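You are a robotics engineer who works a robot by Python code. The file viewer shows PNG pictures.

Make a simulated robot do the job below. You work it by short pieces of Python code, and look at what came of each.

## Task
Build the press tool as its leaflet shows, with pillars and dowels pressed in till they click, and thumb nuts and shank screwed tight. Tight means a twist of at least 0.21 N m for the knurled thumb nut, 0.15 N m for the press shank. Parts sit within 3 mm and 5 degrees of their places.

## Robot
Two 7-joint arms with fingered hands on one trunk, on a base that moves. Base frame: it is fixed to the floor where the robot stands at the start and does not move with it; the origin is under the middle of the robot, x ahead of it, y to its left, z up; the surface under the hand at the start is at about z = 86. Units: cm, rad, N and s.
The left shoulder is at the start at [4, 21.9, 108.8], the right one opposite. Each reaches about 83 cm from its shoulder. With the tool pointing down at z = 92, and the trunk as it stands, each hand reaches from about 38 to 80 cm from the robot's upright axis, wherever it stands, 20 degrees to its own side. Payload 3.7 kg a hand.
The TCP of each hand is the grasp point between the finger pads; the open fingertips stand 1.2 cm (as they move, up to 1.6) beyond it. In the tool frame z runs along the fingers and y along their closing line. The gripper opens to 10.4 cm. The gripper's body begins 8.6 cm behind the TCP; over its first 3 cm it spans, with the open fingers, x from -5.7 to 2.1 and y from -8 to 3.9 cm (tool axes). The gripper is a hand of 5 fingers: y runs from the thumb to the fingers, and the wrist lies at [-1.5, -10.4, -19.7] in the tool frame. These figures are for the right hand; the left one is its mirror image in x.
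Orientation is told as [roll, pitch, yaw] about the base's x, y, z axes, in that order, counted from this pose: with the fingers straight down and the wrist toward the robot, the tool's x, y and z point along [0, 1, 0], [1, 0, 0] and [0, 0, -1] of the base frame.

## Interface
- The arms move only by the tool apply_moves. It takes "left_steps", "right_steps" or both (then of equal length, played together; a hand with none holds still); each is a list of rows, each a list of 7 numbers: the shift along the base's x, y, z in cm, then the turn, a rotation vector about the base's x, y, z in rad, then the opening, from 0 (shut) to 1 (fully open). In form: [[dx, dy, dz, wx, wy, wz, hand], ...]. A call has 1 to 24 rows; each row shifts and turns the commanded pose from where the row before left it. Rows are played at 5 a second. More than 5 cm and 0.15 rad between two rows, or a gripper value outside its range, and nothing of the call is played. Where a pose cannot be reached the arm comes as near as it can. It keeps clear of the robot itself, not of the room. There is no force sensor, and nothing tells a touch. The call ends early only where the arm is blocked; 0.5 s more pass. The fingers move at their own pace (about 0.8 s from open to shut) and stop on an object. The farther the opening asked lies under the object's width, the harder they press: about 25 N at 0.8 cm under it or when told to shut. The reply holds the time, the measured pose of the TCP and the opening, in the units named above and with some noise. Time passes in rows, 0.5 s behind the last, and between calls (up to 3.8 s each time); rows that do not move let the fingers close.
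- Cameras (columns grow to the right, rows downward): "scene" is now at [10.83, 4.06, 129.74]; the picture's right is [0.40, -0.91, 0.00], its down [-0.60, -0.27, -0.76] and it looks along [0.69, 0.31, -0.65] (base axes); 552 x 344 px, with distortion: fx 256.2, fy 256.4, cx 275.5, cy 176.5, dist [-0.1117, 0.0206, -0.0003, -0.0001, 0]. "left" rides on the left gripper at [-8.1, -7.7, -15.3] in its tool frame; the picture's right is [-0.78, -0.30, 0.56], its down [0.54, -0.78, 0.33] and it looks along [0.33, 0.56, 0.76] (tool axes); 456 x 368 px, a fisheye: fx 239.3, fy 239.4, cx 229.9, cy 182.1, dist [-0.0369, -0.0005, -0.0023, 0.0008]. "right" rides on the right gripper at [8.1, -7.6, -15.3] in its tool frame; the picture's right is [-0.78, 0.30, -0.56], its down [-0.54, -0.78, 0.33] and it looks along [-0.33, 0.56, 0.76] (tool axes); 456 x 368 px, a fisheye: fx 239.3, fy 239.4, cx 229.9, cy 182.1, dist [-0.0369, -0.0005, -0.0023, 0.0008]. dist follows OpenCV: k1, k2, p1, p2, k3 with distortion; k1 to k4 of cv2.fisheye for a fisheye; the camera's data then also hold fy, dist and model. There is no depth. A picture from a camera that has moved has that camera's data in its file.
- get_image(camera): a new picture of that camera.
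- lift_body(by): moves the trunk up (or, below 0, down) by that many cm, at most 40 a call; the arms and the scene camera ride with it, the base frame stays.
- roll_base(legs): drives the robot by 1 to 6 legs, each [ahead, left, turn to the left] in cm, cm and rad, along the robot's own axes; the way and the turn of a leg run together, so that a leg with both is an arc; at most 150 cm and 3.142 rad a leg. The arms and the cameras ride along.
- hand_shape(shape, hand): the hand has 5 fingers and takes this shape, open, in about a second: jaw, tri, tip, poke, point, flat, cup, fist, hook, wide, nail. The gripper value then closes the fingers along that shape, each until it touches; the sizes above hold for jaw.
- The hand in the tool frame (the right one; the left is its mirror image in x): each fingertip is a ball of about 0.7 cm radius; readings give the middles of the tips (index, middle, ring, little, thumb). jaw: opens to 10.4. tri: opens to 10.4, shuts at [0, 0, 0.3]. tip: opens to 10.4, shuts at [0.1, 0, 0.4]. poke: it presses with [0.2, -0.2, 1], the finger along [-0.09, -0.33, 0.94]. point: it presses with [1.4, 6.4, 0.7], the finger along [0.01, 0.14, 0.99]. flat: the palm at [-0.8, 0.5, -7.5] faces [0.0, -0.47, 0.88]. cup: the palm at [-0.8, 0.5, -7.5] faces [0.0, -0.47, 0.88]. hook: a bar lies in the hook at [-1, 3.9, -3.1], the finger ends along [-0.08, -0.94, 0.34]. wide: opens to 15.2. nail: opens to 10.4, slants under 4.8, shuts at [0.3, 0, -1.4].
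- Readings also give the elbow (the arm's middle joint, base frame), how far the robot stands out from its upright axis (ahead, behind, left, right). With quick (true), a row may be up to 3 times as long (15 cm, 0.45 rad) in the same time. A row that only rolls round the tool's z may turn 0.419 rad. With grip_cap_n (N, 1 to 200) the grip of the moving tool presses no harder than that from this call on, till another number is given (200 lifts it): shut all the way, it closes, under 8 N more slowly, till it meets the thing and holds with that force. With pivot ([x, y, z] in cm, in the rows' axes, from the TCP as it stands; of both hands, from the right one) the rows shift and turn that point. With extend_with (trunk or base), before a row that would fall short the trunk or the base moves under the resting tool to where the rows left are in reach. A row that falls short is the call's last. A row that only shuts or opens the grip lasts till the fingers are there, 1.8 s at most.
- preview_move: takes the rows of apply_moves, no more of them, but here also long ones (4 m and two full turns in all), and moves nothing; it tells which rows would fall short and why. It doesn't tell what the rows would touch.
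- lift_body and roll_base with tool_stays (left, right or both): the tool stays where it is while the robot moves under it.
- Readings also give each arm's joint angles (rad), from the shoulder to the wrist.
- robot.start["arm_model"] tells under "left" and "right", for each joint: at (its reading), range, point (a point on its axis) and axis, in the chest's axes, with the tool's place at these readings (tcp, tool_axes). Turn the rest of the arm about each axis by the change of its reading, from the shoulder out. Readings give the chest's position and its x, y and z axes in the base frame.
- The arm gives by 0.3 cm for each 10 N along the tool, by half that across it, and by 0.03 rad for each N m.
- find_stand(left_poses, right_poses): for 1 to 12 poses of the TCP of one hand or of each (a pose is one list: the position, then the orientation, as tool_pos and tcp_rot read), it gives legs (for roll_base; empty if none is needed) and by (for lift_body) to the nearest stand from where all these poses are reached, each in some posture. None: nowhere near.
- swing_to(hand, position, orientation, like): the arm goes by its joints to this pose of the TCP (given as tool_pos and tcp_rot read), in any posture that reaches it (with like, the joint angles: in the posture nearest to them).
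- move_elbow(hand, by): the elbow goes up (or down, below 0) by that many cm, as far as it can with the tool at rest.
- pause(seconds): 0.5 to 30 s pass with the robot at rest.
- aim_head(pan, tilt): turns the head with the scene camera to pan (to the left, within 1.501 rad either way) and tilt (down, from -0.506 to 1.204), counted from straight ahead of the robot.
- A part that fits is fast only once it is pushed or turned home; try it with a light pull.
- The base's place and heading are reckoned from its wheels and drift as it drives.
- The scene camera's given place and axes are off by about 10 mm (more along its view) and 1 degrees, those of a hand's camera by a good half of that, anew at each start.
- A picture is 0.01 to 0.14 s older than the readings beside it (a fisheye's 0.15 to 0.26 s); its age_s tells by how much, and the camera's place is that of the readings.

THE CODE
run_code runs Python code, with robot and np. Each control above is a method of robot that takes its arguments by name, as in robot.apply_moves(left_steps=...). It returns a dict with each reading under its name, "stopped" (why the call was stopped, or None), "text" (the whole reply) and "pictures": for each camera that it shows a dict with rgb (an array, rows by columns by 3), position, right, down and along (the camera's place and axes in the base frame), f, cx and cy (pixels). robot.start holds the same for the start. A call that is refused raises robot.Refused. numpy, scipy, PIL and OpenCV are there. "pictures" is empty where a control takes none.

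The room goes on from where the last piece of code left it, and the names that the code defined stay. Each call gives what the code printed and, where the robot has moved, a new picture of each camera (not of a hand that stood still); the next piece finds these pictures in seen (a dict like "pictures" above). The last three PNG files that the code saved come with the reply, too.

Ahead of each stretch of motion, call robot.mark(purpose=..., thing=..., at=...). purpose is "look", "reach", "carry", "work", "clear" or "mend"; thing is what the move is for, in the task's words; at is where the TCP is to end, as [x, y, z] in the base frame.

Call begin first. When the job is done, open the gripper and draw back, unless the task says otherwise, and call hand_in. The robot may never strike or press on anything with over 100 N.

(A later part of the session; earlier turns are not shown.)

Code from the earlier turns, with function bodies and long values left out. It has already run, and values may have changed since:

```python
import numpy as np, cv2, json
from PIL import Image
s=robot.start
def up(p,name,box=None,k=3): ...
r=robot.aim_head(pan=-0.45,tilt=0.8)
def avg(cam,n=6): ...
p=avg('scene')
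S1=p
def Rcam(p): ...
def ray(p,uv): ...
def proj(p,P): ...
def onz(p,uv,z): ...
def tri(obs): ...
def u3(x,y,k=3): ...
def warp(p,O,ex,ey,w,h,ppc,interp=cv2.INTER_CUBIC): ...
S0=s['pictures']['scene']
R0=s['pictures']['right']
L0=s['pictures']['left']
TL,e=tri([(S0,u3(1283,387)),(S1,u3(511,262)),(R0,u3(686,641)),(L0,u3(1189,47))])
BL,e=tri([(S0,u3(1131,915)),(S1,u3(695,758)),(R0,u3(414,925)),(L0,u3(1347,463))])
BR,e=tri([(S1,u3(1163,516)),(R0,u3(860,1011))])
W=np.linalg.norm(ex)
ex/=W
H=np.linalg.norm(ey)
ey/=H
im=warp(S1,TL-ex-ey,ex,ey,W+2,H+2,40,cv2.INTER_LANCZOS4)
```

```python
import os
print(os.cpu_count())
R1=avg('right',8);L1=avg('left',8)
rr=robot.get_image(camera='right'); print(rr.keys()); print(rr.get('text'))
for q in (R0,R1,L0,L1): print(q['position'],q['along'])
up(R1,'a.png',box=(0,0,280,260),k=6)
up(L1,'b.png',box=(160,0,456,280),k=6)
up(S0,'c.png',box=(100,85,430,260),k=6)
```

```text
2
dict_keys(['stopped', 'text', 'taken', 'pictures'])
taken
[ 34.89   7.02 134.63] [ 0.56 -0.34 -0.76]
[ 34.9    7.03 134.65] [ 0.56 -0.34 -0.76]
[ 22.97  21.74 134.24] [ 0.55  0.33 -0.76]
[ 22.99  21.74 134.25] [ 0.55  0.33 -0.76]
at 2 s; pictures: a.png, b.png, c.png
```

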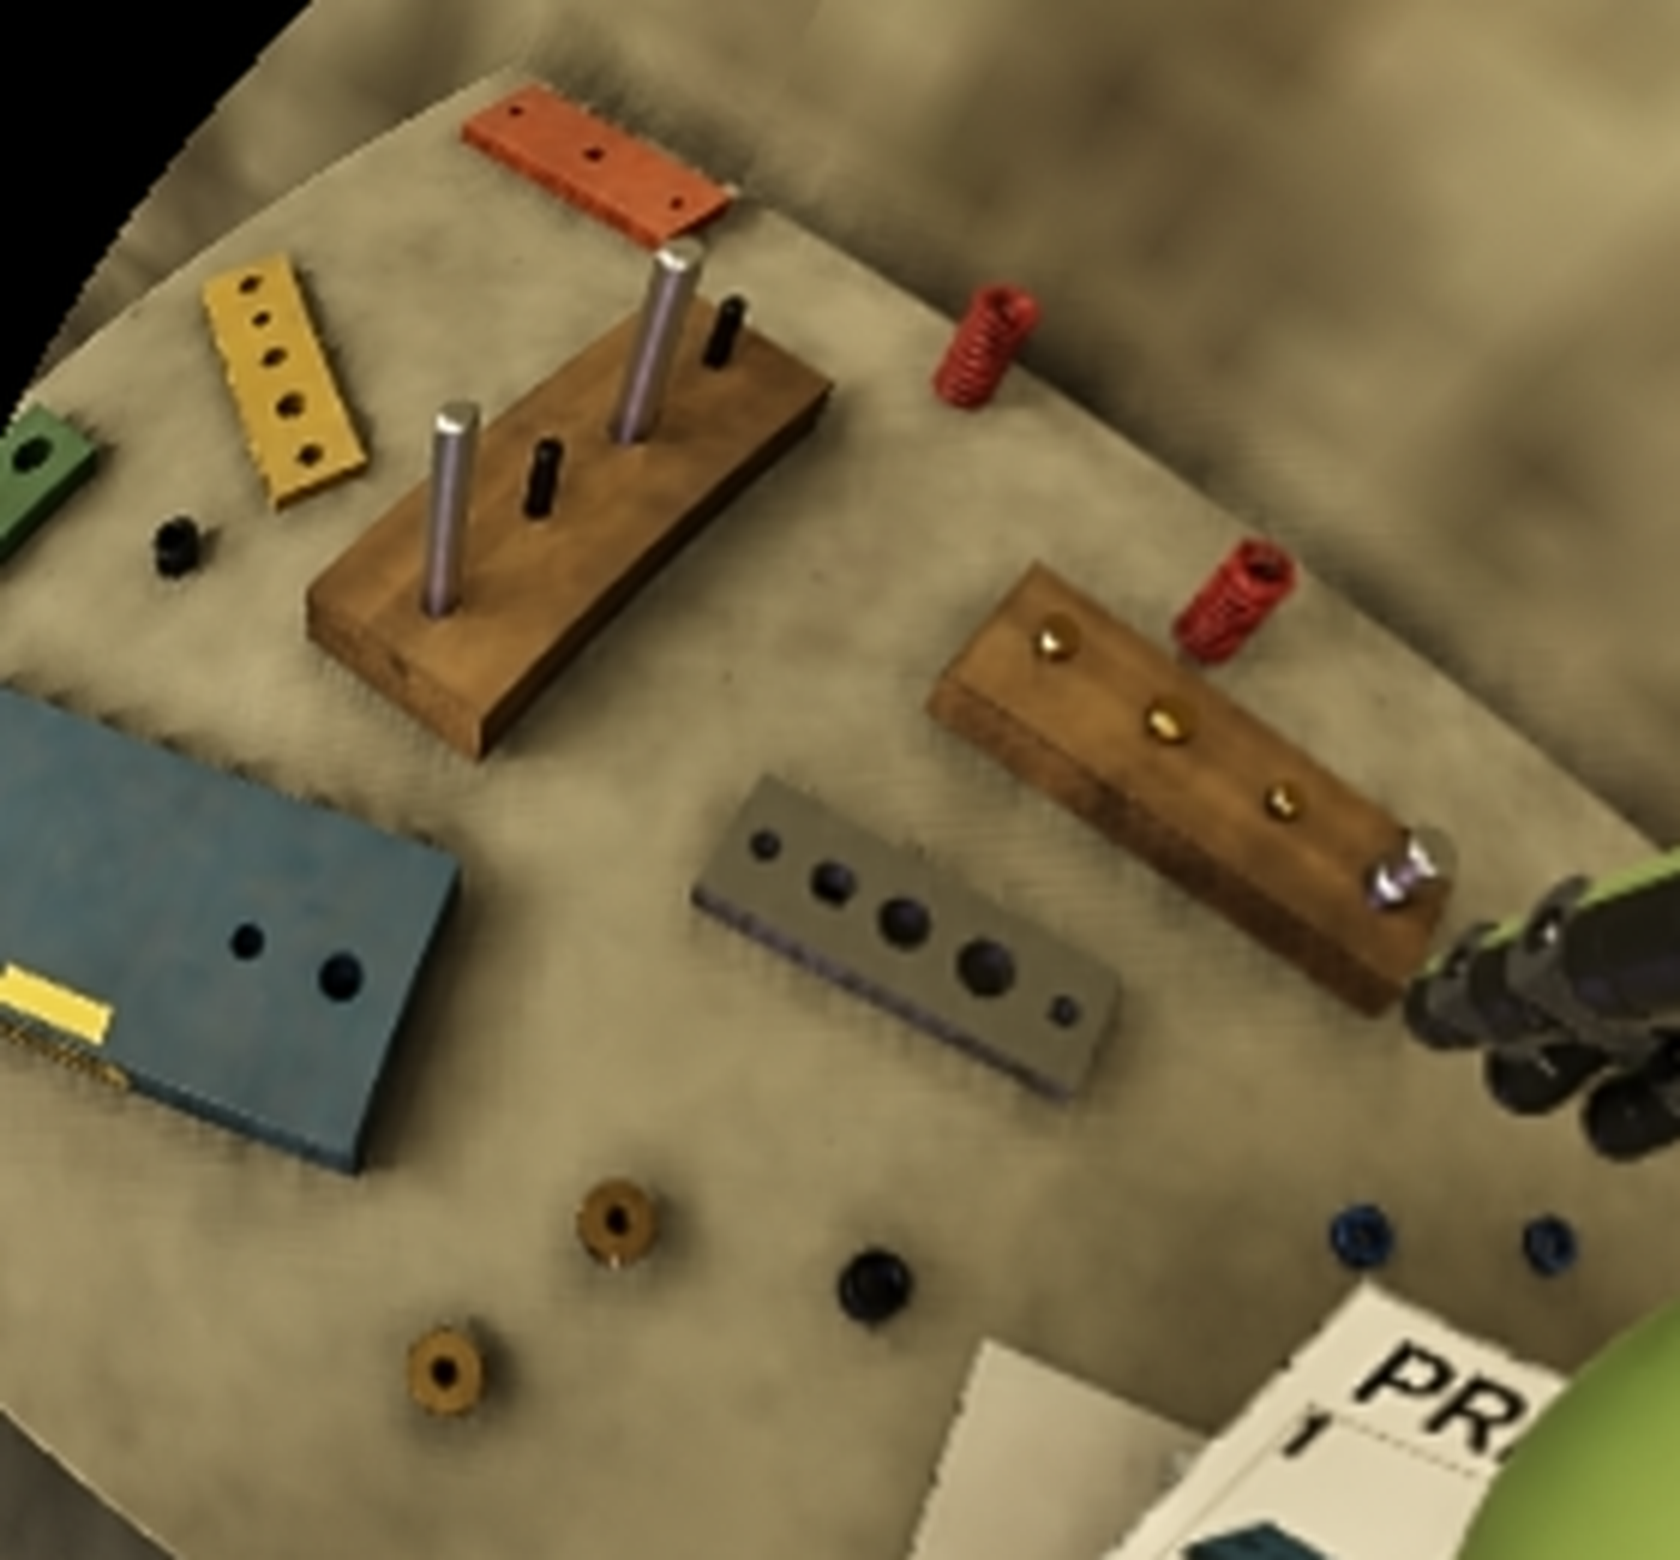

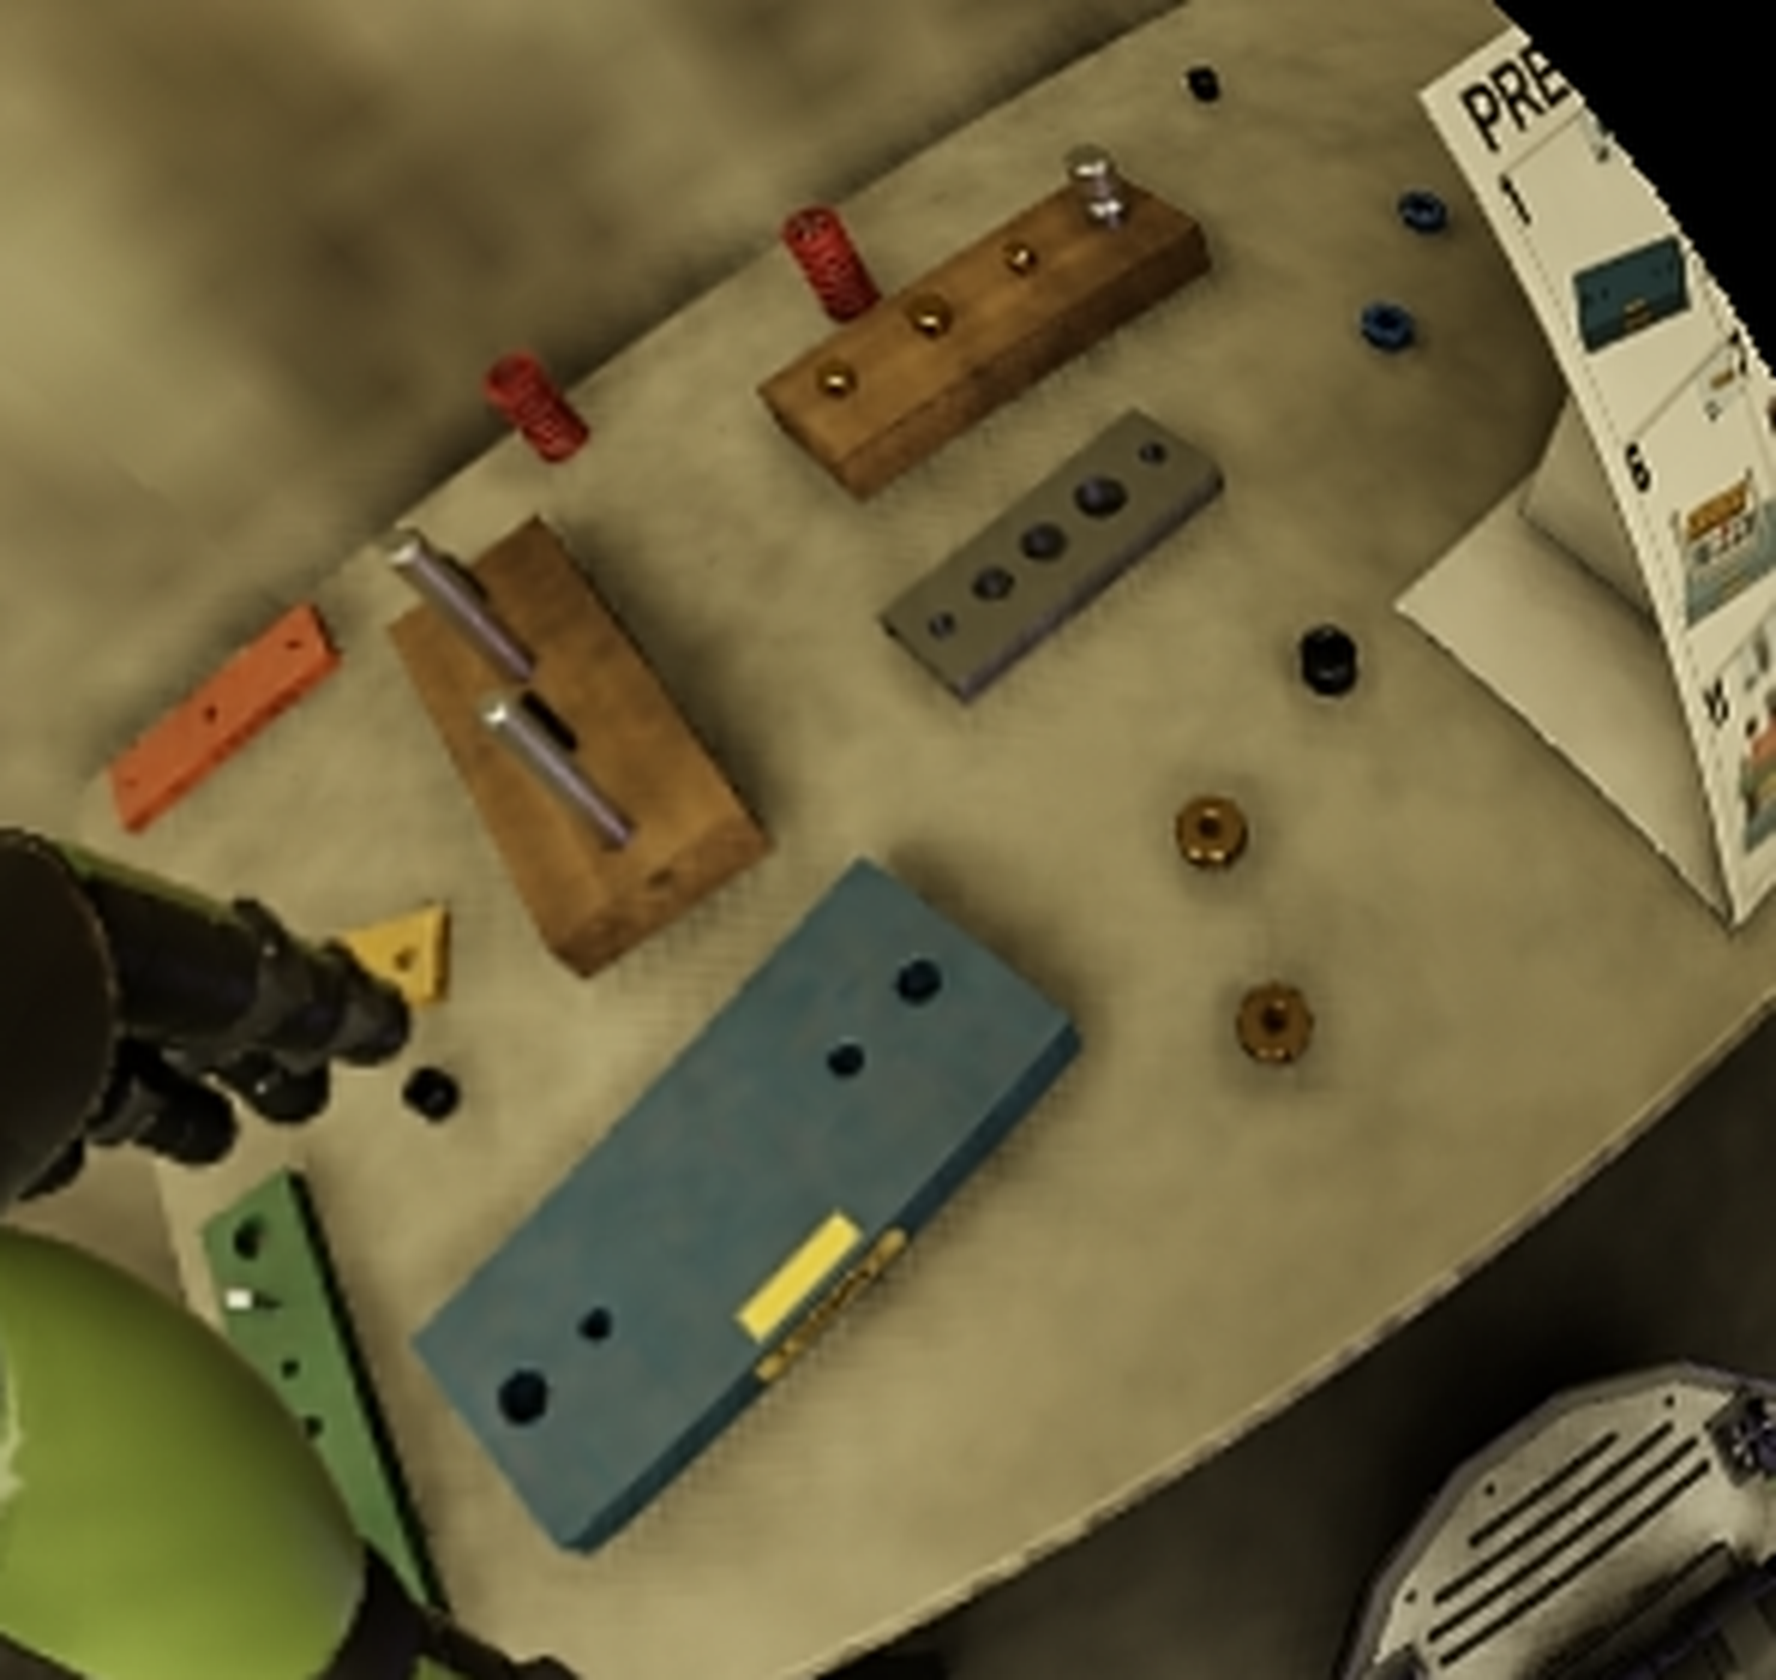

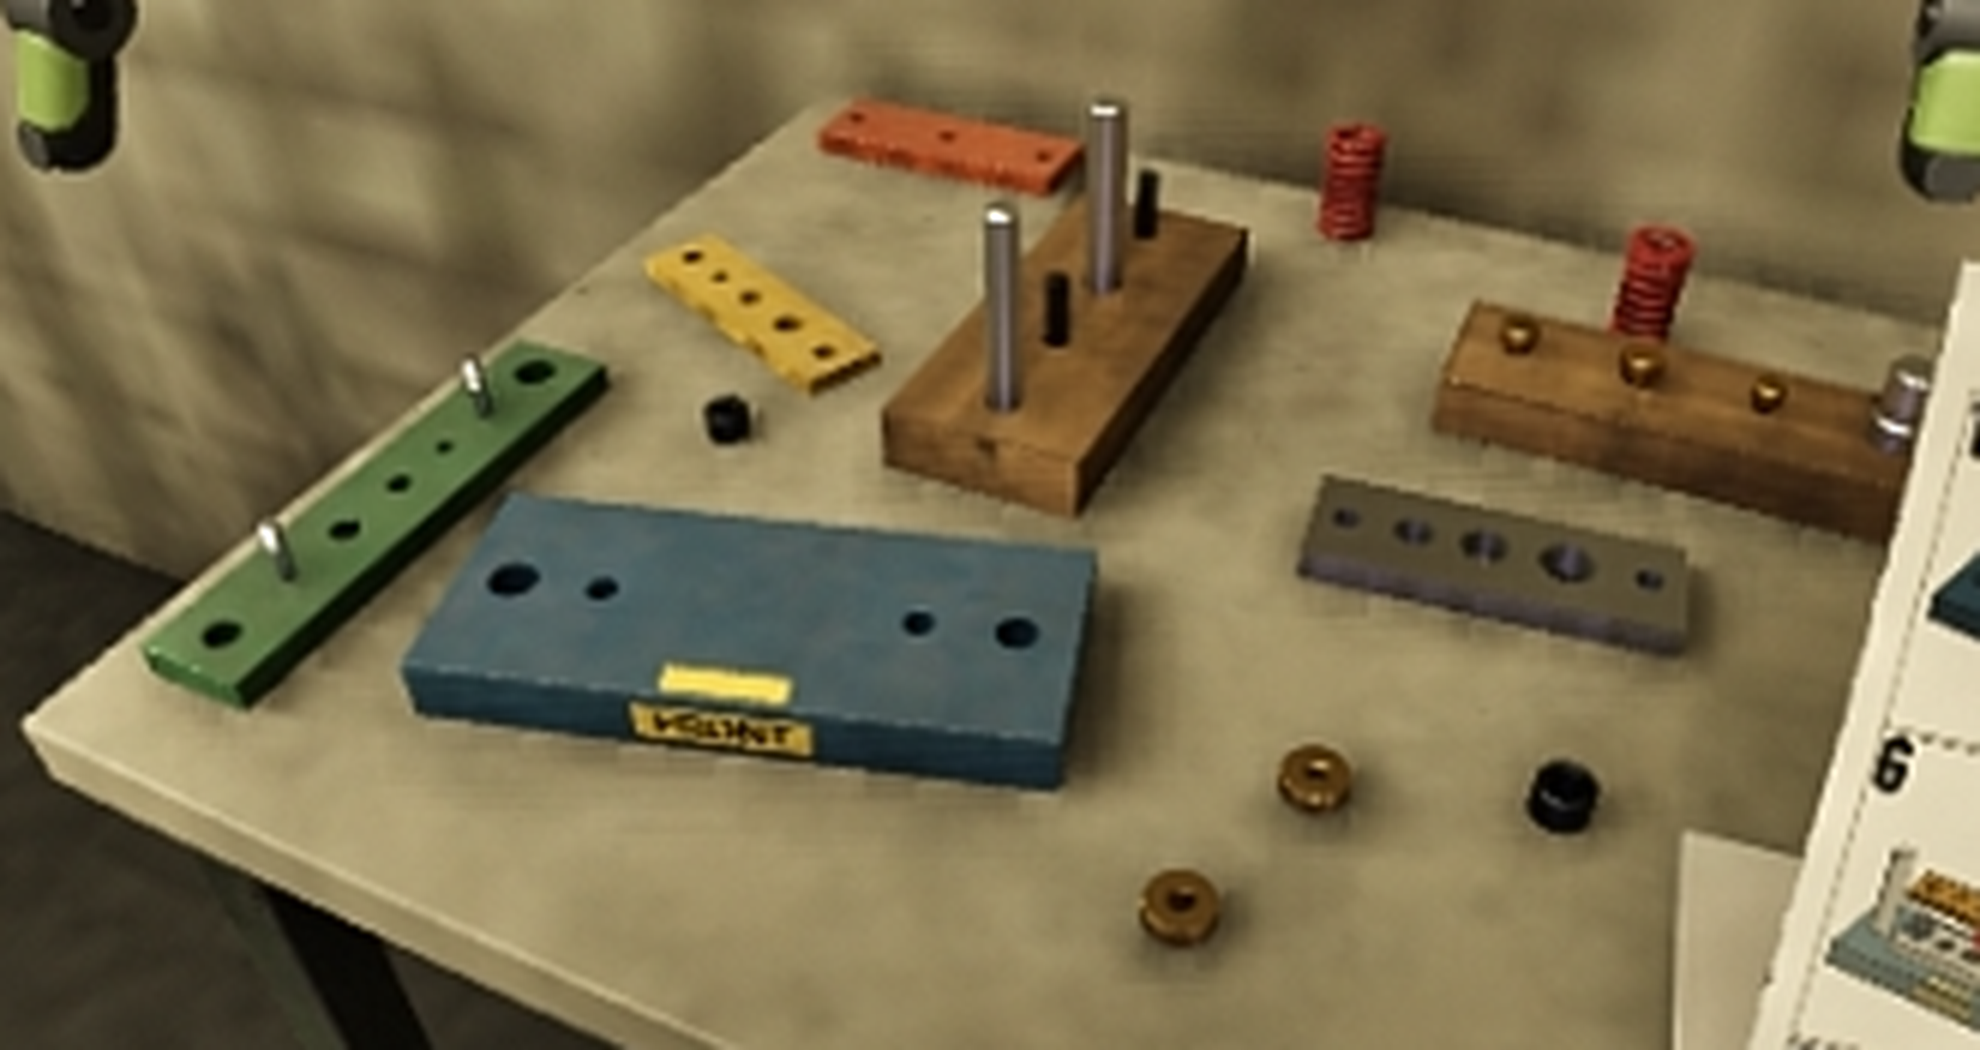

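```python
from scipy.spatial.transform import Rotation as Rot
from scipy.optimize import least_squares
def ub(x,y,box,k): return ((x+.5)/k-.5+box[0],(y+.5)/k-.5+box[1])
VIEWS={'S0':('scene',S0),'S1':('scene',S1),'R1':('right',R1),'L1':('left',L1)}
OBS=[]  # view,name,uv,sigma
def addobs(v,d,box=(0,0),k=1,sig=0.3):
    for n,xy in d.items():
        for o in [o for o in OBS if o[0]==v and o[1]==n]: OBS.remove(o)
        OBS.append((v,n,tuple(ub(xy[0],xy[1],box,k)),sig))
addobs('R1',dict(bdR=(247,941),bpR=(340,976),d0=(765,845),d1=(832,882),d2=(904,922),d3=(986,967),d4=(1064,1011),nutA=(617,1219),nutB=(445,1372),y0=(251,285),y1=(262,319),y2=(274,357),y3=(290,405),y4=(309,456),r0=(516,111),r1=(594,154),r2=(677,203),g0=(31,454),spA=(1361,1235),spB=(1549,1244),buL=(875,1285),buM=(178,546)),(0,0),6)
addobs('L1',dict(bpR=(918,981),bdR=(845,1059),bdL=(595,1324),bpL=(523,1397),d0=(942,625),d1=(992,583),d2=(1043,541),d3=(1100,496),d4=(1154,452),nutA=(1209,827),nutB=(1275,1018),y4=(405,958),r0=(128,781),r1=(210,712),r2=(294,643),g0=(249,1239),g1=(290,1367),spA=(1388,326),spB=(1423,211),buL=(1328,660),buM=(431,1092)),(160,0),6)
addobs('S0',dict(bpL=(513,579),bdL=(601,588),bdR=(918,623),bpR=(1017,632),d0=(1346,517),d1=(1413,530),d2=(1484,546),d3=(1566,563),d4=(1649,579),nutA=(1315,772),nutB=(1180,900),y0=(692,257),y1=(719,276),y2=(749,298),y3=(787,323),y4=(823,351),r0=(857,119),r1=(947,136),r2=(1044,156),g0=(534,372),g1=(444,447),buM=(728,418),buL=(1563,795)),(100,85),6)
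addobs('S1',dict(bpR=(211,690),bdR=(151,722),d0=(358,523),d1=(395,510),d2=(433,496),d3=(475,481),d4=(516,468),nutA=(413,651),nutB=(383,753),buL=(531,583),r2=(70,434)),(0,0),3,0.4)
addobs('S0',dict(lTL=(1283,387),lBL=(1131,915)),k=3,sig=.7);addobs('S1',dict(lTL=(511,262),lBL=(695,758),lBR=(1163,516)),k=3,sig=.7)
addobs('R1',dict(lTL=(686,641),lBL=(414,925),lBR=(860,1011)),k=3,sig=.7);addobs('L1',dict(lTL=(1189,47),lBL=(1347,463)),k=3,sig=.7)
addobs('R1',dict(pNt=(457,413),pFt=(680,252),pNb=(440,607),pFb=(628,435),dNt=(549,447),dNb=(538,511),dFt=(734,304),dFb=(717,361),sgAt=(1008,305),sgBt=(1267,565),puA=(1055,635),puB=(1168,716),puC=(1284,797),shT=(1428,853)),(0,0),6,.6)
addobs('L1',dict(pNt=(494,709),pFt=(402,547),pNb=(622,836),pFb=(523,670),dNt=(531,702),dNb=(569,741),sgAt=(511,376),sgBt=(810,230),puA=(835,375),puB=(927,312),puC=(1018,253),shT=(1087,160)),(160,0),6,.6)
addobs('S0',dict(pNt=(1001,208),pFt=(1105,105),pNb=(1004,404),pFb=(1104,287),dNt=(1058,277),dNb=(1056,341),dFt=(1149,174),dFb=(1145,233),sgAt=(1357,134),sgBt=(1662,240),puA=(1520,328),puB=(1642,358),puC=(1768,388)),(100,85),6,.6)
CAL={c:np.zeros(6) for c in('scene','left','right')}
def corr(p,cam,c=None):
    c=CAL[cam] if c is None else c
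    R=Rcam(p); U,_,Vt=np.linalg.svd(R); R=U@Vt
    q=dict(p); q['position']=np.array(p['position'])+c[:3]@R
    R2=Rot.from_rotvec(c[3:6]).as_matrix().T@R
    q['right'],q['down'],q['along']=R2; return q
def V(v): return corr(VIEWS[v][1],VIEWS[v][0])
PTS={}
SAMEZ=[['bpL','bdL','bdR','bpR'],['d0','d1','d2','d3','d4'],['y0','y1','y2','y3','y4'],['r0','r1','r2'],['g0','g1'],['nutA','nutB'],['spA','spB'],['pNb','pFb','dNb','dFb'],['sgAt','sgBt'],['dNt','dFt'],['pNt','pFt']]
def BA(verbose=True):
    names=sorted({o[1] for o in OBS if sum(1 for q in OBS if q[1]==o[1])>1})
    for n in names:
        if n not in PTS: PTS[n]=tri([(V(o[0]),o[2]) for o in OBS if o[1]==n])[0]
    idx={n:i for i,n in enumerate(names)}; cams=list(CAL)
    byv={}
    for o in OBS:
        if o[1] in idx: byv.setdefault(o[0],[]).append(o)
    arr={v:(np.array([idx[o[1]] for o in os_]),np.array([o[2] for o in os_]),np.array([o[3] for o in os_])) for v,os_ in byv.items()}
    pri=np.concatenate([np.r_[[.6,.6,1.0],[.012]*3] if c=='scene' else np.r_[[.35,.35,.6],[.007]*3] for c in cams])
    def f(x,detail=False):
        C=x[:18].reshape(3,6);P=x[18:].reshape(-1,3);res=[];det={}
        for v,(ii,uv,sg) in arr.items():
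            cam,p=VIEWS[v]; q=corr(p,cam,C[cams.index(cam)])
            e=proj(q,P[ii])-uv; det[v]=e; res.append((e/sg[:,None]).ravel())
        if detail: return det
        res.append(x[:18]/pri)
        for g in SAMEZ:
            z=np.array([P[idx[n],2] for n in g if n in idx])
            if len(z)>1: res.append((z-z.mean())/0.02)
        return np.concatenate(res)
    x0=np.r_[np.concatenate([CAL[c] for c in cams]),np.concatenate([PTS[n] for n in names])]
    so=least_squares(f,x0,loss='soft_l1',f_scale=2,x_scale='jac')
    for i,c in enumerate(cams): CAL[c]=so.x[6*i:6*i+6]
    for n in names: PTS[n]=so.x[18+3*idx[n]:21+3*idx[n]]
    cov=np.linalg.pinv(so.jac.T@so.jac); sd=np.sqrt(np.diag(cov))
    if verbose:
        for i,c in enumerate(cams): print(c,CAL[c][:3],np.degrees(CAL[c][3:]),'sd',sd[6*i:6*i+3],np.degrees(sd[6*i+3:6*i+6]))
        for v,e in f(so.x,True).items(): print(v,'rms %.2f'%np.sqrt((e**2).mean()),[(o[1],np.round(ee,1).tolist()) for o,ee in zip(byv[v],e) if np.linalg.norm(ee)>2.5*o[3]])
        for n in names: print(n,PTS[n],sd[18+3*idx[n]:21+3*idx[n]])
BA()
```

```text
scene [-0.12  0.89 -1.9 ] [ 0.52  0.05 -0.54] sd [0.16 0.29 0.29] [0.17 0.21 0.18]
left [-0.12  0.06 -0.18] [ 0.4  -0.47 -0.04] sd [0.25 0.21 0.39] [0.21 0.21 0.2 ]
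right [0.3  0.15 0.72] [-0.1  -0.29 -0.12] sd [0.25 0.27 0.4 ] [0.23 0.2  0.22]
R1 rms 0.19 []
L1 rms 0.23 []
S0 rms 0.18 []
S1 rms 0.56 [('r2', [2.7, -0.7])]
bdL [43.55 38.67 89.13] [0.5  0.46 0.69]
bdR [47.2  26.02 89.13] [0.52 0.33 0.69]
bpL [42.47 42.37 89.13] [0.5  0.49 0.69]
bpR [48.27 22.29 89.13] [0.53 0.3  0.69]
buL [50.62  0.97 87.15] [0.54 0.22 0.72]
buM [58.   42.39 87.06] [0.69 0.53 0.74]
d0 [62.2  12.81 87.91] [0.68 0.28 0.7 ]
d1 [62.53  9.86 87.91] [0.68 0.27 0.7 ]
d2 [62.84  6.76 87.91] [0.68 0.27 0.7 ]
d3 [63.2   3.22 87.91] [0.69 0.27 0.7 ]
d4 [63.53 -0.26 87.91] [0.69 0.27 0.7 ]
dFb [79.8  29.33 89.39] [0.97 0.48 0.72]
dFt [79.56 29.28 93.06] [1.   0.5  0.71]
dNb [67.69 29.21 89.39] [0.79 0.43 0.72]
dNt [67.56 29.18 93.06] [0.82 0.43 0.71]
g0 [56.58 53.12 87.67] [0.69 0.66 0.73]
g1 [49.7  52.91 87.67] [0.62 0.65 0.73]
lBL [32.35 -5.58 86.74] [0.36 0.18 0.77]
lBR [ 36.62 -47.28  86.74] [0.49 0.78 0.89]
lTL [ 47.22  -4.04 112.62] [0.48 0.23 0.5 ]
nutA [47.5   9.74 87.62] [0.51 0.22 0.71]
nutB [40.01 12.19 87.63] [0.43 0.21 0.71]
pFb [73.44 29.21 89.39] [0.87 0.45 0.72]
pFt [73.54 29.38 99.34] [0.87 0.44 0.62]
pNb [61.57 29.17 89.39] [0.71 0.41 0.72]
pNt [61.73 29.34 99.34] [0.7  0.4  0.62]
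puA [76.24  8.47 90.85] [0.98 0.34 0.79]
puB [76.41  2.58 90.73] [0.98 0.34 0.79]
puC [76.57 -3.43 90.69] [0.99 0.37 0.8 ]
r0 [89.87 53.56 87.34] [1.16 0.75 0.76]
r1 [89.9  46.88 87.34] [1.15 0.67 0.76]
r2 [89.85 40.33 87.34] [1.13 0.6  0.76]
sgAt [91.14 20.86 92.05] [1.22 0.45 0.76]
sgBt [86.33  2.96 92.05] [1.12 0.38 0.76]
shT [76.25 -9.19 93.56] [1.25 0.55 1.05]
spA [ 62.86 -15.42  87.16] [0.77 0.44 0.86]
spB [ 67.79 -24.32  87.16] [0.84 0.57 0.86]
y0 [70.52 53.12 87.07] [0.86 0.68 0.72]
y1 [69.32 50.47 87.07] [0.84 0.65 0.72]
y2 [68.01 47.66 87.07] [0.82 0.61 0.72]
y3 [66.52 44.37 87.07] [0.79 0.57 0.72]
y4 [65.06 41.2  87.07] [0.76 0.53 0.72]
at 2 s; pictures: none, as the robot has not moved
```

```python
def top(v,x0,x1,y0,y1,z,ppc=14,grid=5):
    p=V(v) if isinstance(v,str) else v
    im=warp(p,[x1,y1,z],[0,-1,0],[-1,0,0],y1-y0,x1-x0,ppc).copy()
    if grid:
        for x in np.arange(np.ceil(x0/grid)*grid,x1,grid):
            r=int(round((x1-x)*ppc)); cv2.line(im,(0,r),(12,r),(255,255,255),1); cv2.putText(im,'%g'%x,(14,r+4),0,.4,(255,255,255),1)
        for y in np.arange(np.ceil(y0/grid)*grid,y1,grid):
            c=int(round((y1-y)*ppc)); cv2.line(im,(c,0),(c,12),(255,255,255),1); cv2.putText(im,'%g'%y,(c-8,24),0,.4,(255,255,255),1)
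    return im
Image.fromarray(top('L1',22,100,-45,62,86.5)).save('a.png')
Image.fromarray(top('S0',22,100,-15,62,86.5)).save('b.png')
print('small bush',onz(V('L1'),ub(1203,83,(160,0),6),87.2))
print('leg foot',onz(V('S0'),u3(597,985),0),' corner',onz(V('S0'),u3(313,617),86.5))
print('leg right foot',onz(V('S1'),u3(1070,868),0))
print('robot base pts',onz(V('L1'),[u3(1150,850),u3(1175,745),u3(1260,685),u3(1170,985),u3(1230,1015)],28))
print('robot base pts',onz(V('R1'),[u3(165,850),u3(75,930),u3(270,880),u3(345,945),u3(385,1050)],28))
print('leaflet foot',onz(V('R1'),u3(493,671),86.7))
AM=s['arm_model']
def fk(hand,q,full=False):
    m=AM[hand]; R=np.eye(3); t=np.zeros(3); pts=[];axs=[]
    for i in range(7):
        a=np.array(m['axis'][i]);a=a/np.linalg.norm(a);p=np.array(m['point'][i])
        pts.append(R@p+t);axs.append(R@a)
        Ri=Rot.from_rotvec(a*(q[i]-m['at'][i])).as_matrix()
        t=R@(p-Ri@p)+t; R=R@Ri
    T=R@np.array(m['tool_axes']).T; P=R@np.array(m['tcp'])+t
    return (P,T,np.array(pts),np.array(axs)) if full else (P,T)
T0=np.array([[0,1,0],[1,0,0],[0,0,-1.]]).T
def Tof(rpy): return Rot.from_euler('xyz',rpy).as_matrix()@T0
def rpyof(T): return Rot.from_matrix(T@T0.T).as_euler('xyz')
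for hand,P in (('left',[[45.4,32.3,91],[79.6,29.3,92],[89.9,46.9,87.5],[91,21,91]]),('right',[[45.4,32.3,91],[86.3,3,91],[84,-26,87.5],[40,12,87.5]])):
    for k in range(2,5):
        r=robot.find_stand(**{hand+'_poses':[p+[0,0,0] for p in P[:k]]}); print(hand,k,r['text'] if r else r)
```

```text
small bush [[ 85.6 -24.8  87.2]]
leg foot [[32.48 52.77  0.  ]]  corner [[28.9  57.47 86.5 ]]
leg right foot [[ 33.67 -61.63   0.  ]]
robot base pts [[ 14.93  20.52  28.  ]
 [ 26.43  10.83  28.  ]
 [ 26.24  -4.81  28.  ]
 [ -5.72  24.94  28.  ]
 [-15.68  18.13  28.  ]]
robot base pts [[ 20.21  16.61  28.  ]
 [  0.41  24.86  28.  ]
 [ 24.81   1.11  28.  ]
 [ 21.12 -12.37  28.  ]
 [  7.48 -23.52  28.  ]]
leaflet foot [[51.08 -3.53 86.7 ]]
left 2 legs: [[15.0, -7.5, 0.0], [0.0, 0.0, -0.262]]
by: 0.0
left 3 legs: [[7.5, 30.0, 0.0], [0.0, 0.0, -1.047]]
by: -20.0
left 4 legs: [[15.0, 15.0, 0.0], [0.0, 0.0, -1.571]]
by: 0.0
right 2 legs: [[15.0, 7.5, 0.0], [0.0, 0.0, 0.524]]
by: 0.0
right 3 legs: [[15.0, 7.5, 0.0], [0.0, 0.0, 0.524]]
by: 0.0
right 4 legs: [[15.0, 0.0, 0.0], [0.0, 0.0, 0.524]]
by: 0.0
at 2 s; pictures: scene, a.png, b.png
```

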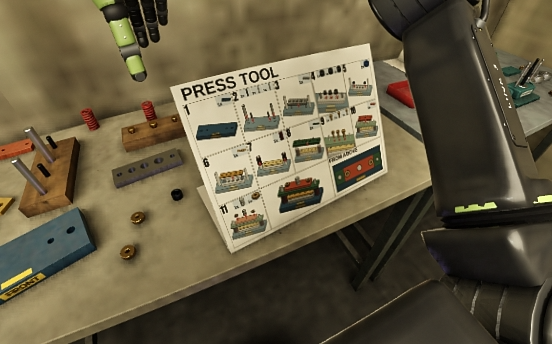

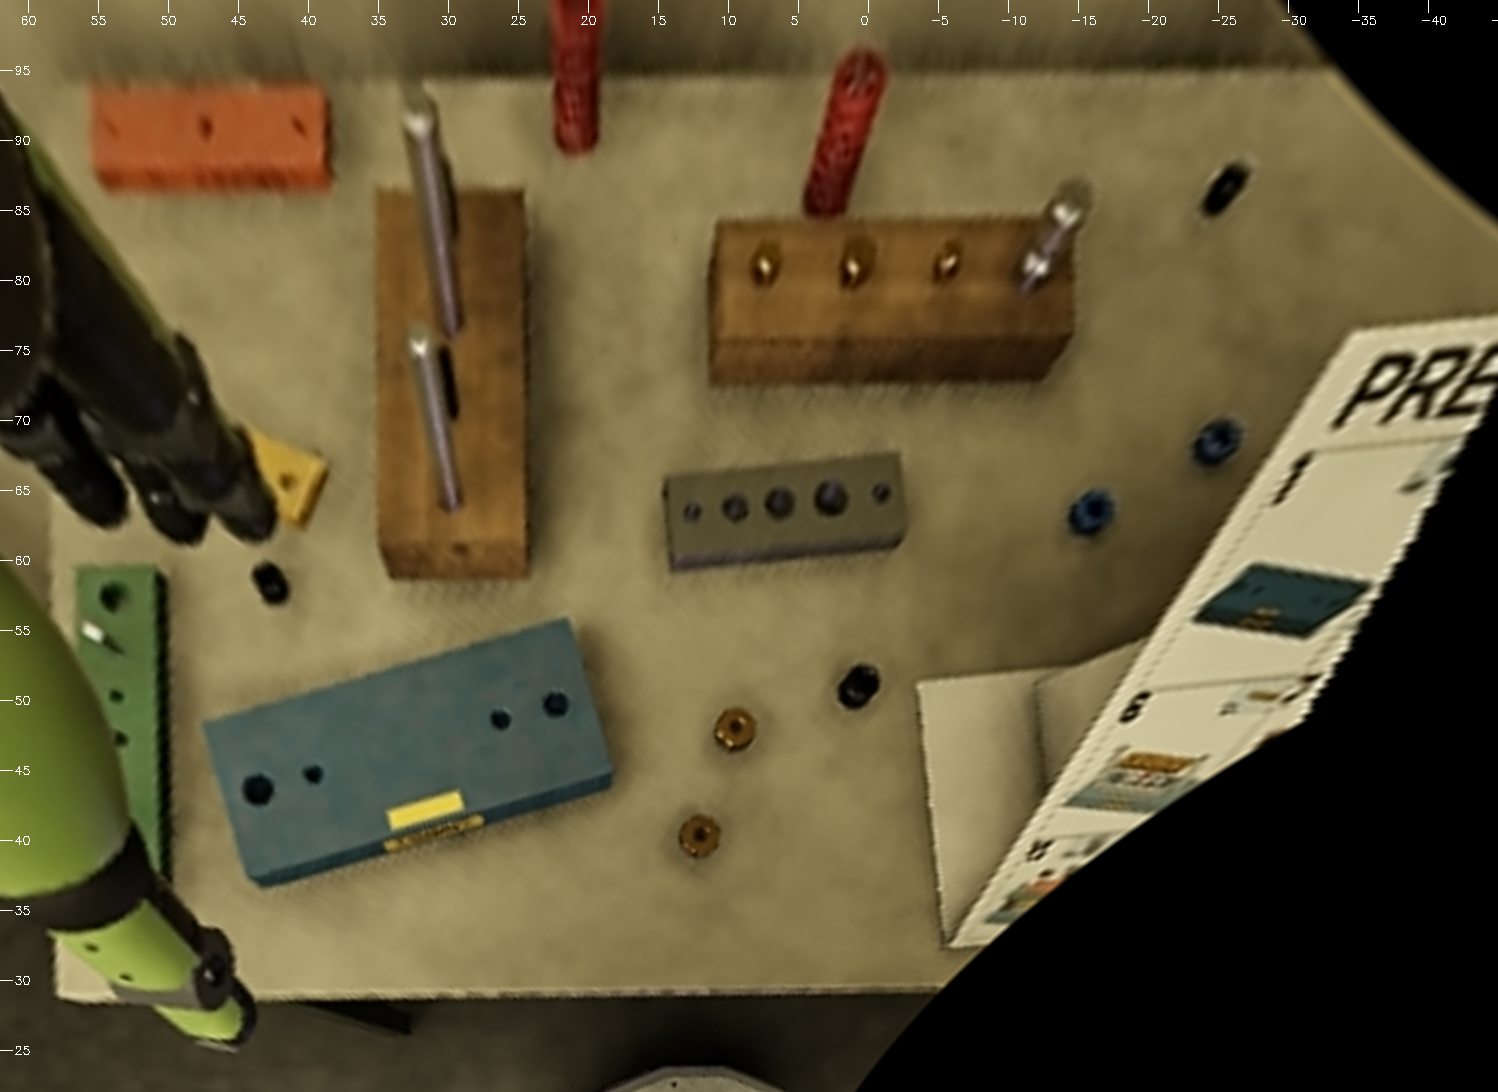

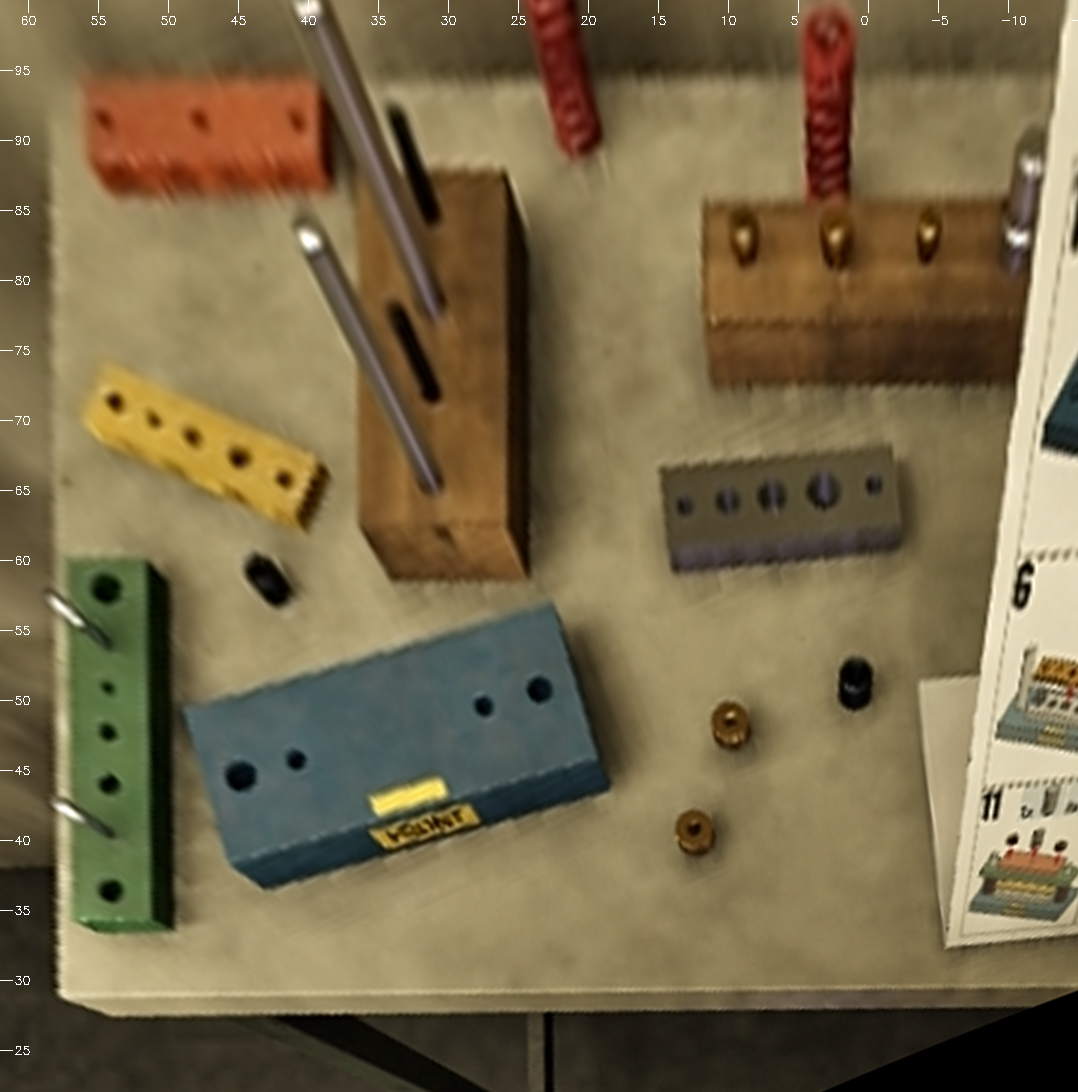

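```python
print('wall/floor',onz(V('S0'),[u3(110,440),u3(250,505),u3(395,565)],0))
for z in (108,112,116): print('chest',z,onz(V('S1'),[u3(960,1030),u3(1290,840)],z),onz(V('S0'),[u3(240,1030),u3(330,957),u3(450,1030)],z))
r=robot.preview_move(left_steps=[[25,-10,-22,0,0,0,.4]]); print(r)
r=robot.preview_move(right_steps=[[-8,5,-28,0,0,0.3,.4]]); print(r['text'])
r=robot.preview_move(right_steps=[[-14,5,-28,0,0,0.3,.4]]); print(r['text'])
r=robot.preview_move(left_steps=[[2,-20,-28,0,0,-0.6,.4]]); print(r['text'])
def ik(hand,P,T,q0,w=0.0,elb=None):
    lo,hi=np.array(AM[hand]['range']).T
    def f(q):
        p,t,pts,_=fk(hand,q,True)
        r=[p-P,Rot.from_matrix(t@T.T).as_rotvec()*30,(q-q0)*0.02]
        if elb is not None: r.append((pts[3]-elb)*0.01)
        return np.concatenate(r)
    so=least_squares(f,np.clip(q0,lo+.03,hi-.03),bounds=(lo+.02,hi-.02),max_nfev=60)
    return so.x,np.linalg.norm(so.fun[:6])
for h in('left','right'):
    p,t,pts,ax=fk(h,AM[h]['at'],True); print(h,p,pts,np.linalg.norm(pts[3]-pts[1]),np.linalg.norm(pts[5]-pts[3]))
    q=np.array(AM[h]['at']);
    for e in (0.035,0.2,.4,.8):
        q[3]=e; pts=fk(h,q,True)[2]; print(e,np.linalg.norm(pts[5]-pts[1]))
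```

```text
wall/floor [[ 91.04 303.86   0.  ]
 [ 89.96 221.1    0.  ]
 [ 90.69 160.     0.  ]]
chest 108 [[ 10.59  -7.66 108.  ]
 [ 10.29 -19.11 108.  ]] [[  7.42  19.79 108.  ]
 [ 10.02  19.1  108.  ]
 [ 10.21  14.65 108.  ]]
chest 112 [[ 10.21  -6.77 112.  ]
 [  9.97 -16.1  112.  ]] [[  7.69  16.84 112.  ]
 [  9.83  16.27 112.  ]
 [  9.98  12.62 112.  ]]
chest 116 [[  9.83  -5.88 116.  ]
 [  9.64 -13.1  116.  ]] [[  7.96  13.89 116.  ]
 [  9.63  13.45 116.  ]
 [  9.75  10.6  116.  ]]
{'stopped': None, 'text': 'every row is in reach\nleft fingertips at the last pose, as now bent (base frame): [[61.3, 19.1, 96.8], [61.4, 20.8, 96.7], [61.5, 22.5, 97.1], [61.2, 24.0, 99.0], [49.6, 19.7, 96.9]]', 'every row is in reach': '', 'left fingertips at the last pose, as now bent (base frame)': [[61.3, 19.1, 96.8], [61.4, 20.8, 96.7], [61.5, 22.5, 97.1], [61.2, 24.0, 99.0], [49.6, 19.7, 96.9]], 'pictures': {}}
every row is in reach
right fingertips at the last pose, as now bent (base frame): [[39.8, 6.1, 91.2], [40.4, 4.5, 91.1], [41.0, 2.9, 91.5], [41.2, 1.4, 93.4], [28.9, 2.1, 91.3]]
every row is in reach
right fingertips at the last pose, as now bent (base frame): [[33.8, 6.1, 91.2], [34.4, 4.5, 91.1], [35.0, 2.9, 91.5], [35.2, 1.4, 93.4], [22.9, 2.1, 91.3]]
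left hand would fall short: row 1 (row 1: joint 4 at its end (1 is at the shoulder); short by 13.7 cm and 0.244 rad; the last pose is in reach with the trunk moved by -10.0 cm; with extend_with the robot looks for a place from which the rows are in reach)
left fingertips at the last pose, as now bent (base frame): [[36.9, 5.9, 90.8], [38.0, 7.3, 90.7], [39.0, 8.6, 91.1], [39.6, 10.1, 93.0], [27.6, 13.0, 90.9]]
left [30.41 29.5  10.43] [[ 3.95 14.91  0.08]
 [ 3.95 21.76  0.09]
 [ 2.59 30.    4.66]
 [ 0.74 48.65 16.73]
 [ 7.12 43.86 22.04]
 [19.94 30.97 30.15]
 [23.26 30.97 25.76]] 31.784678699021008 29.348233336948923
0.035 61.06234159948606
0.2 61.09678570775951
0.4 60.582426509542124
0.8 57.75198356889323
right [42.43 -1.39 10.8 ] [[  3.95 -15.22   0.04]
 [  3.95 -22.07   0.03]
 [ 11.47 -24.8    5.18]
 [ 29.13 -29.33  18.  ]
 [ 31.12 -21.25  22.75]
 [ 31.98  -2.94  30.51]
 [ 35.29  -2.93  26.12]] 31.775161683302255 29.343733572945347
0.035 61.0478770030187
0.2 61.08310668269868
0.4 60.569820411146914
0.8 57.74187711478076
at 2 s; pictures: scene
```

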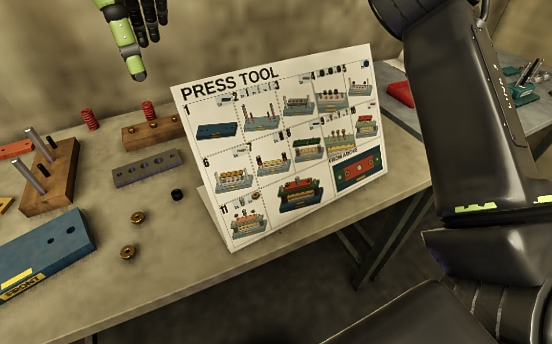

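```python
LOG=[]
ST={}
def upd(r):
    ST.update({k:v for k,v in r.items() if k not in('pictures',)}); LOG.append({k:v for k,v in r.items() if k not in('pictures','text')}); return r
def brief(hands=('left','right')):
    print('t',ST['t'],'stopped',ST['stopped'],'base',ST['robot x, y, heading'],'chest',ST['chest position'])
    for h in hands:
        print(h,ST[h+'_tool_pos'],ST[h+'_tcp_rot'],'w',ST[h+'_grip_width'],ST[h+'_shape'],'elbow',ST[h+'_elbow'],'q',ST[h+'_joint angles'])
        print('   tips',ST[h+'_fingertips'])
robot.mark(purpose="reach",thing="pillars",at=[61.6,29.2,97])
upd(robot.roll_base(legs=[[9.3,24.3,0.167]])); brief(); print(ST['stands out'])
upd(robot.aim_head(pan=-0.1,tilt=0.85))
upd(robot.hand_shape(shape='tri',hand='left'))
upd(robot.hand_shape(shape='tri',hand='right')); brief()
VSTAND={v:0 for v in VIEWS}; STAND=1; VST={}
def snap(name,cam,n=4):
    p=avg(cam,n); VIEWS[name]=(cam,p); VSTAND[name]=STAND; VST[name]=dict(LOG[-1]); return p
for n,c in(('S2','scene'),('L2','left'),('R2','right')): snap(n,c,6)
up(VIEWS['S2'][1],'a.png',k=3);up(VIEWS['L2'][1],'b.png',k=3);up(VIEWS['R2'][1],'c.png',k=3)
```

```text
t 4.1 stopped None base [6.98, 24.94, 0.177] chest [7.27, 25.41, 108.66]
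left [32.03, 60.07, 119.02] [-0.004, 0.0, 0.178] w 10.35 jaw elbow [-0.44, 73.4, 125.28] q [0.286, 2.094, 0.602, 2.044, 2.089, -1.508, 0.707]
   tips [[-0.64, 5.87, 0.31], [1.12, 5.88, 0.38], [2.81, 6.06, -0.08], [4.32, 5.73, -1.92], [0.04, -5.86, 0.22]]
right [49.33, 31.7, 119.49] [-0.002, 0.002, 0.173] w 10.38 jaw elbow [40.85, 1.63, 126.43] q [2.171, 0.29, -1.271, 1.588, -1.609, 1.859, -1.855]
   tips [[0.62, 5.76, 0.29], [-1.07, 5.9, 0.33], [-2.78, 5.83, -0.06], [-4.31, 5.69, -1.83], [-0.02, -5.97, 0.22]]
[50.2, 38.7, 56.9, 35.8]
t 7.2 stopped None base [6.98, 24.93, 0.177] chest [7.26, 25.37, 108.66]
left [32.03, 60.04, 119.01] [-0.004, 0.0, 0.178] w 10.21 tri elbow [-0.44, 73.4, 125.28] q [0.288, 2.094, 0.602, 2.044, 2.089, -1.508, 0.707]
   tips [[-0.81, 5.82, 0.26], [0.92, 5.81, 0.41], [2.59, -0.66, -5.42], [3.54, -0.8, -6.17], [0.05, -5.99, 0.15]]
right [49.32, 31.67, 119.49] [-0.002, 0.002, 0.173] w 10.21 tri elbow [40.85, 1.63, 126.43] q [2.171, 0.29, -1.271, 1.588, -1.609, 1.859, -1.855]
   tips [[0.84, 5.85, 0.3], [-0.95, 5.9, 0.33], [-2.47, -0.76, -5.2], [-3.55, -0.91, -5.53], [-0.02, -5.97, 0.22]]
at 7 s; pictures: scene, right, left, a.png, b.png, c.png
```

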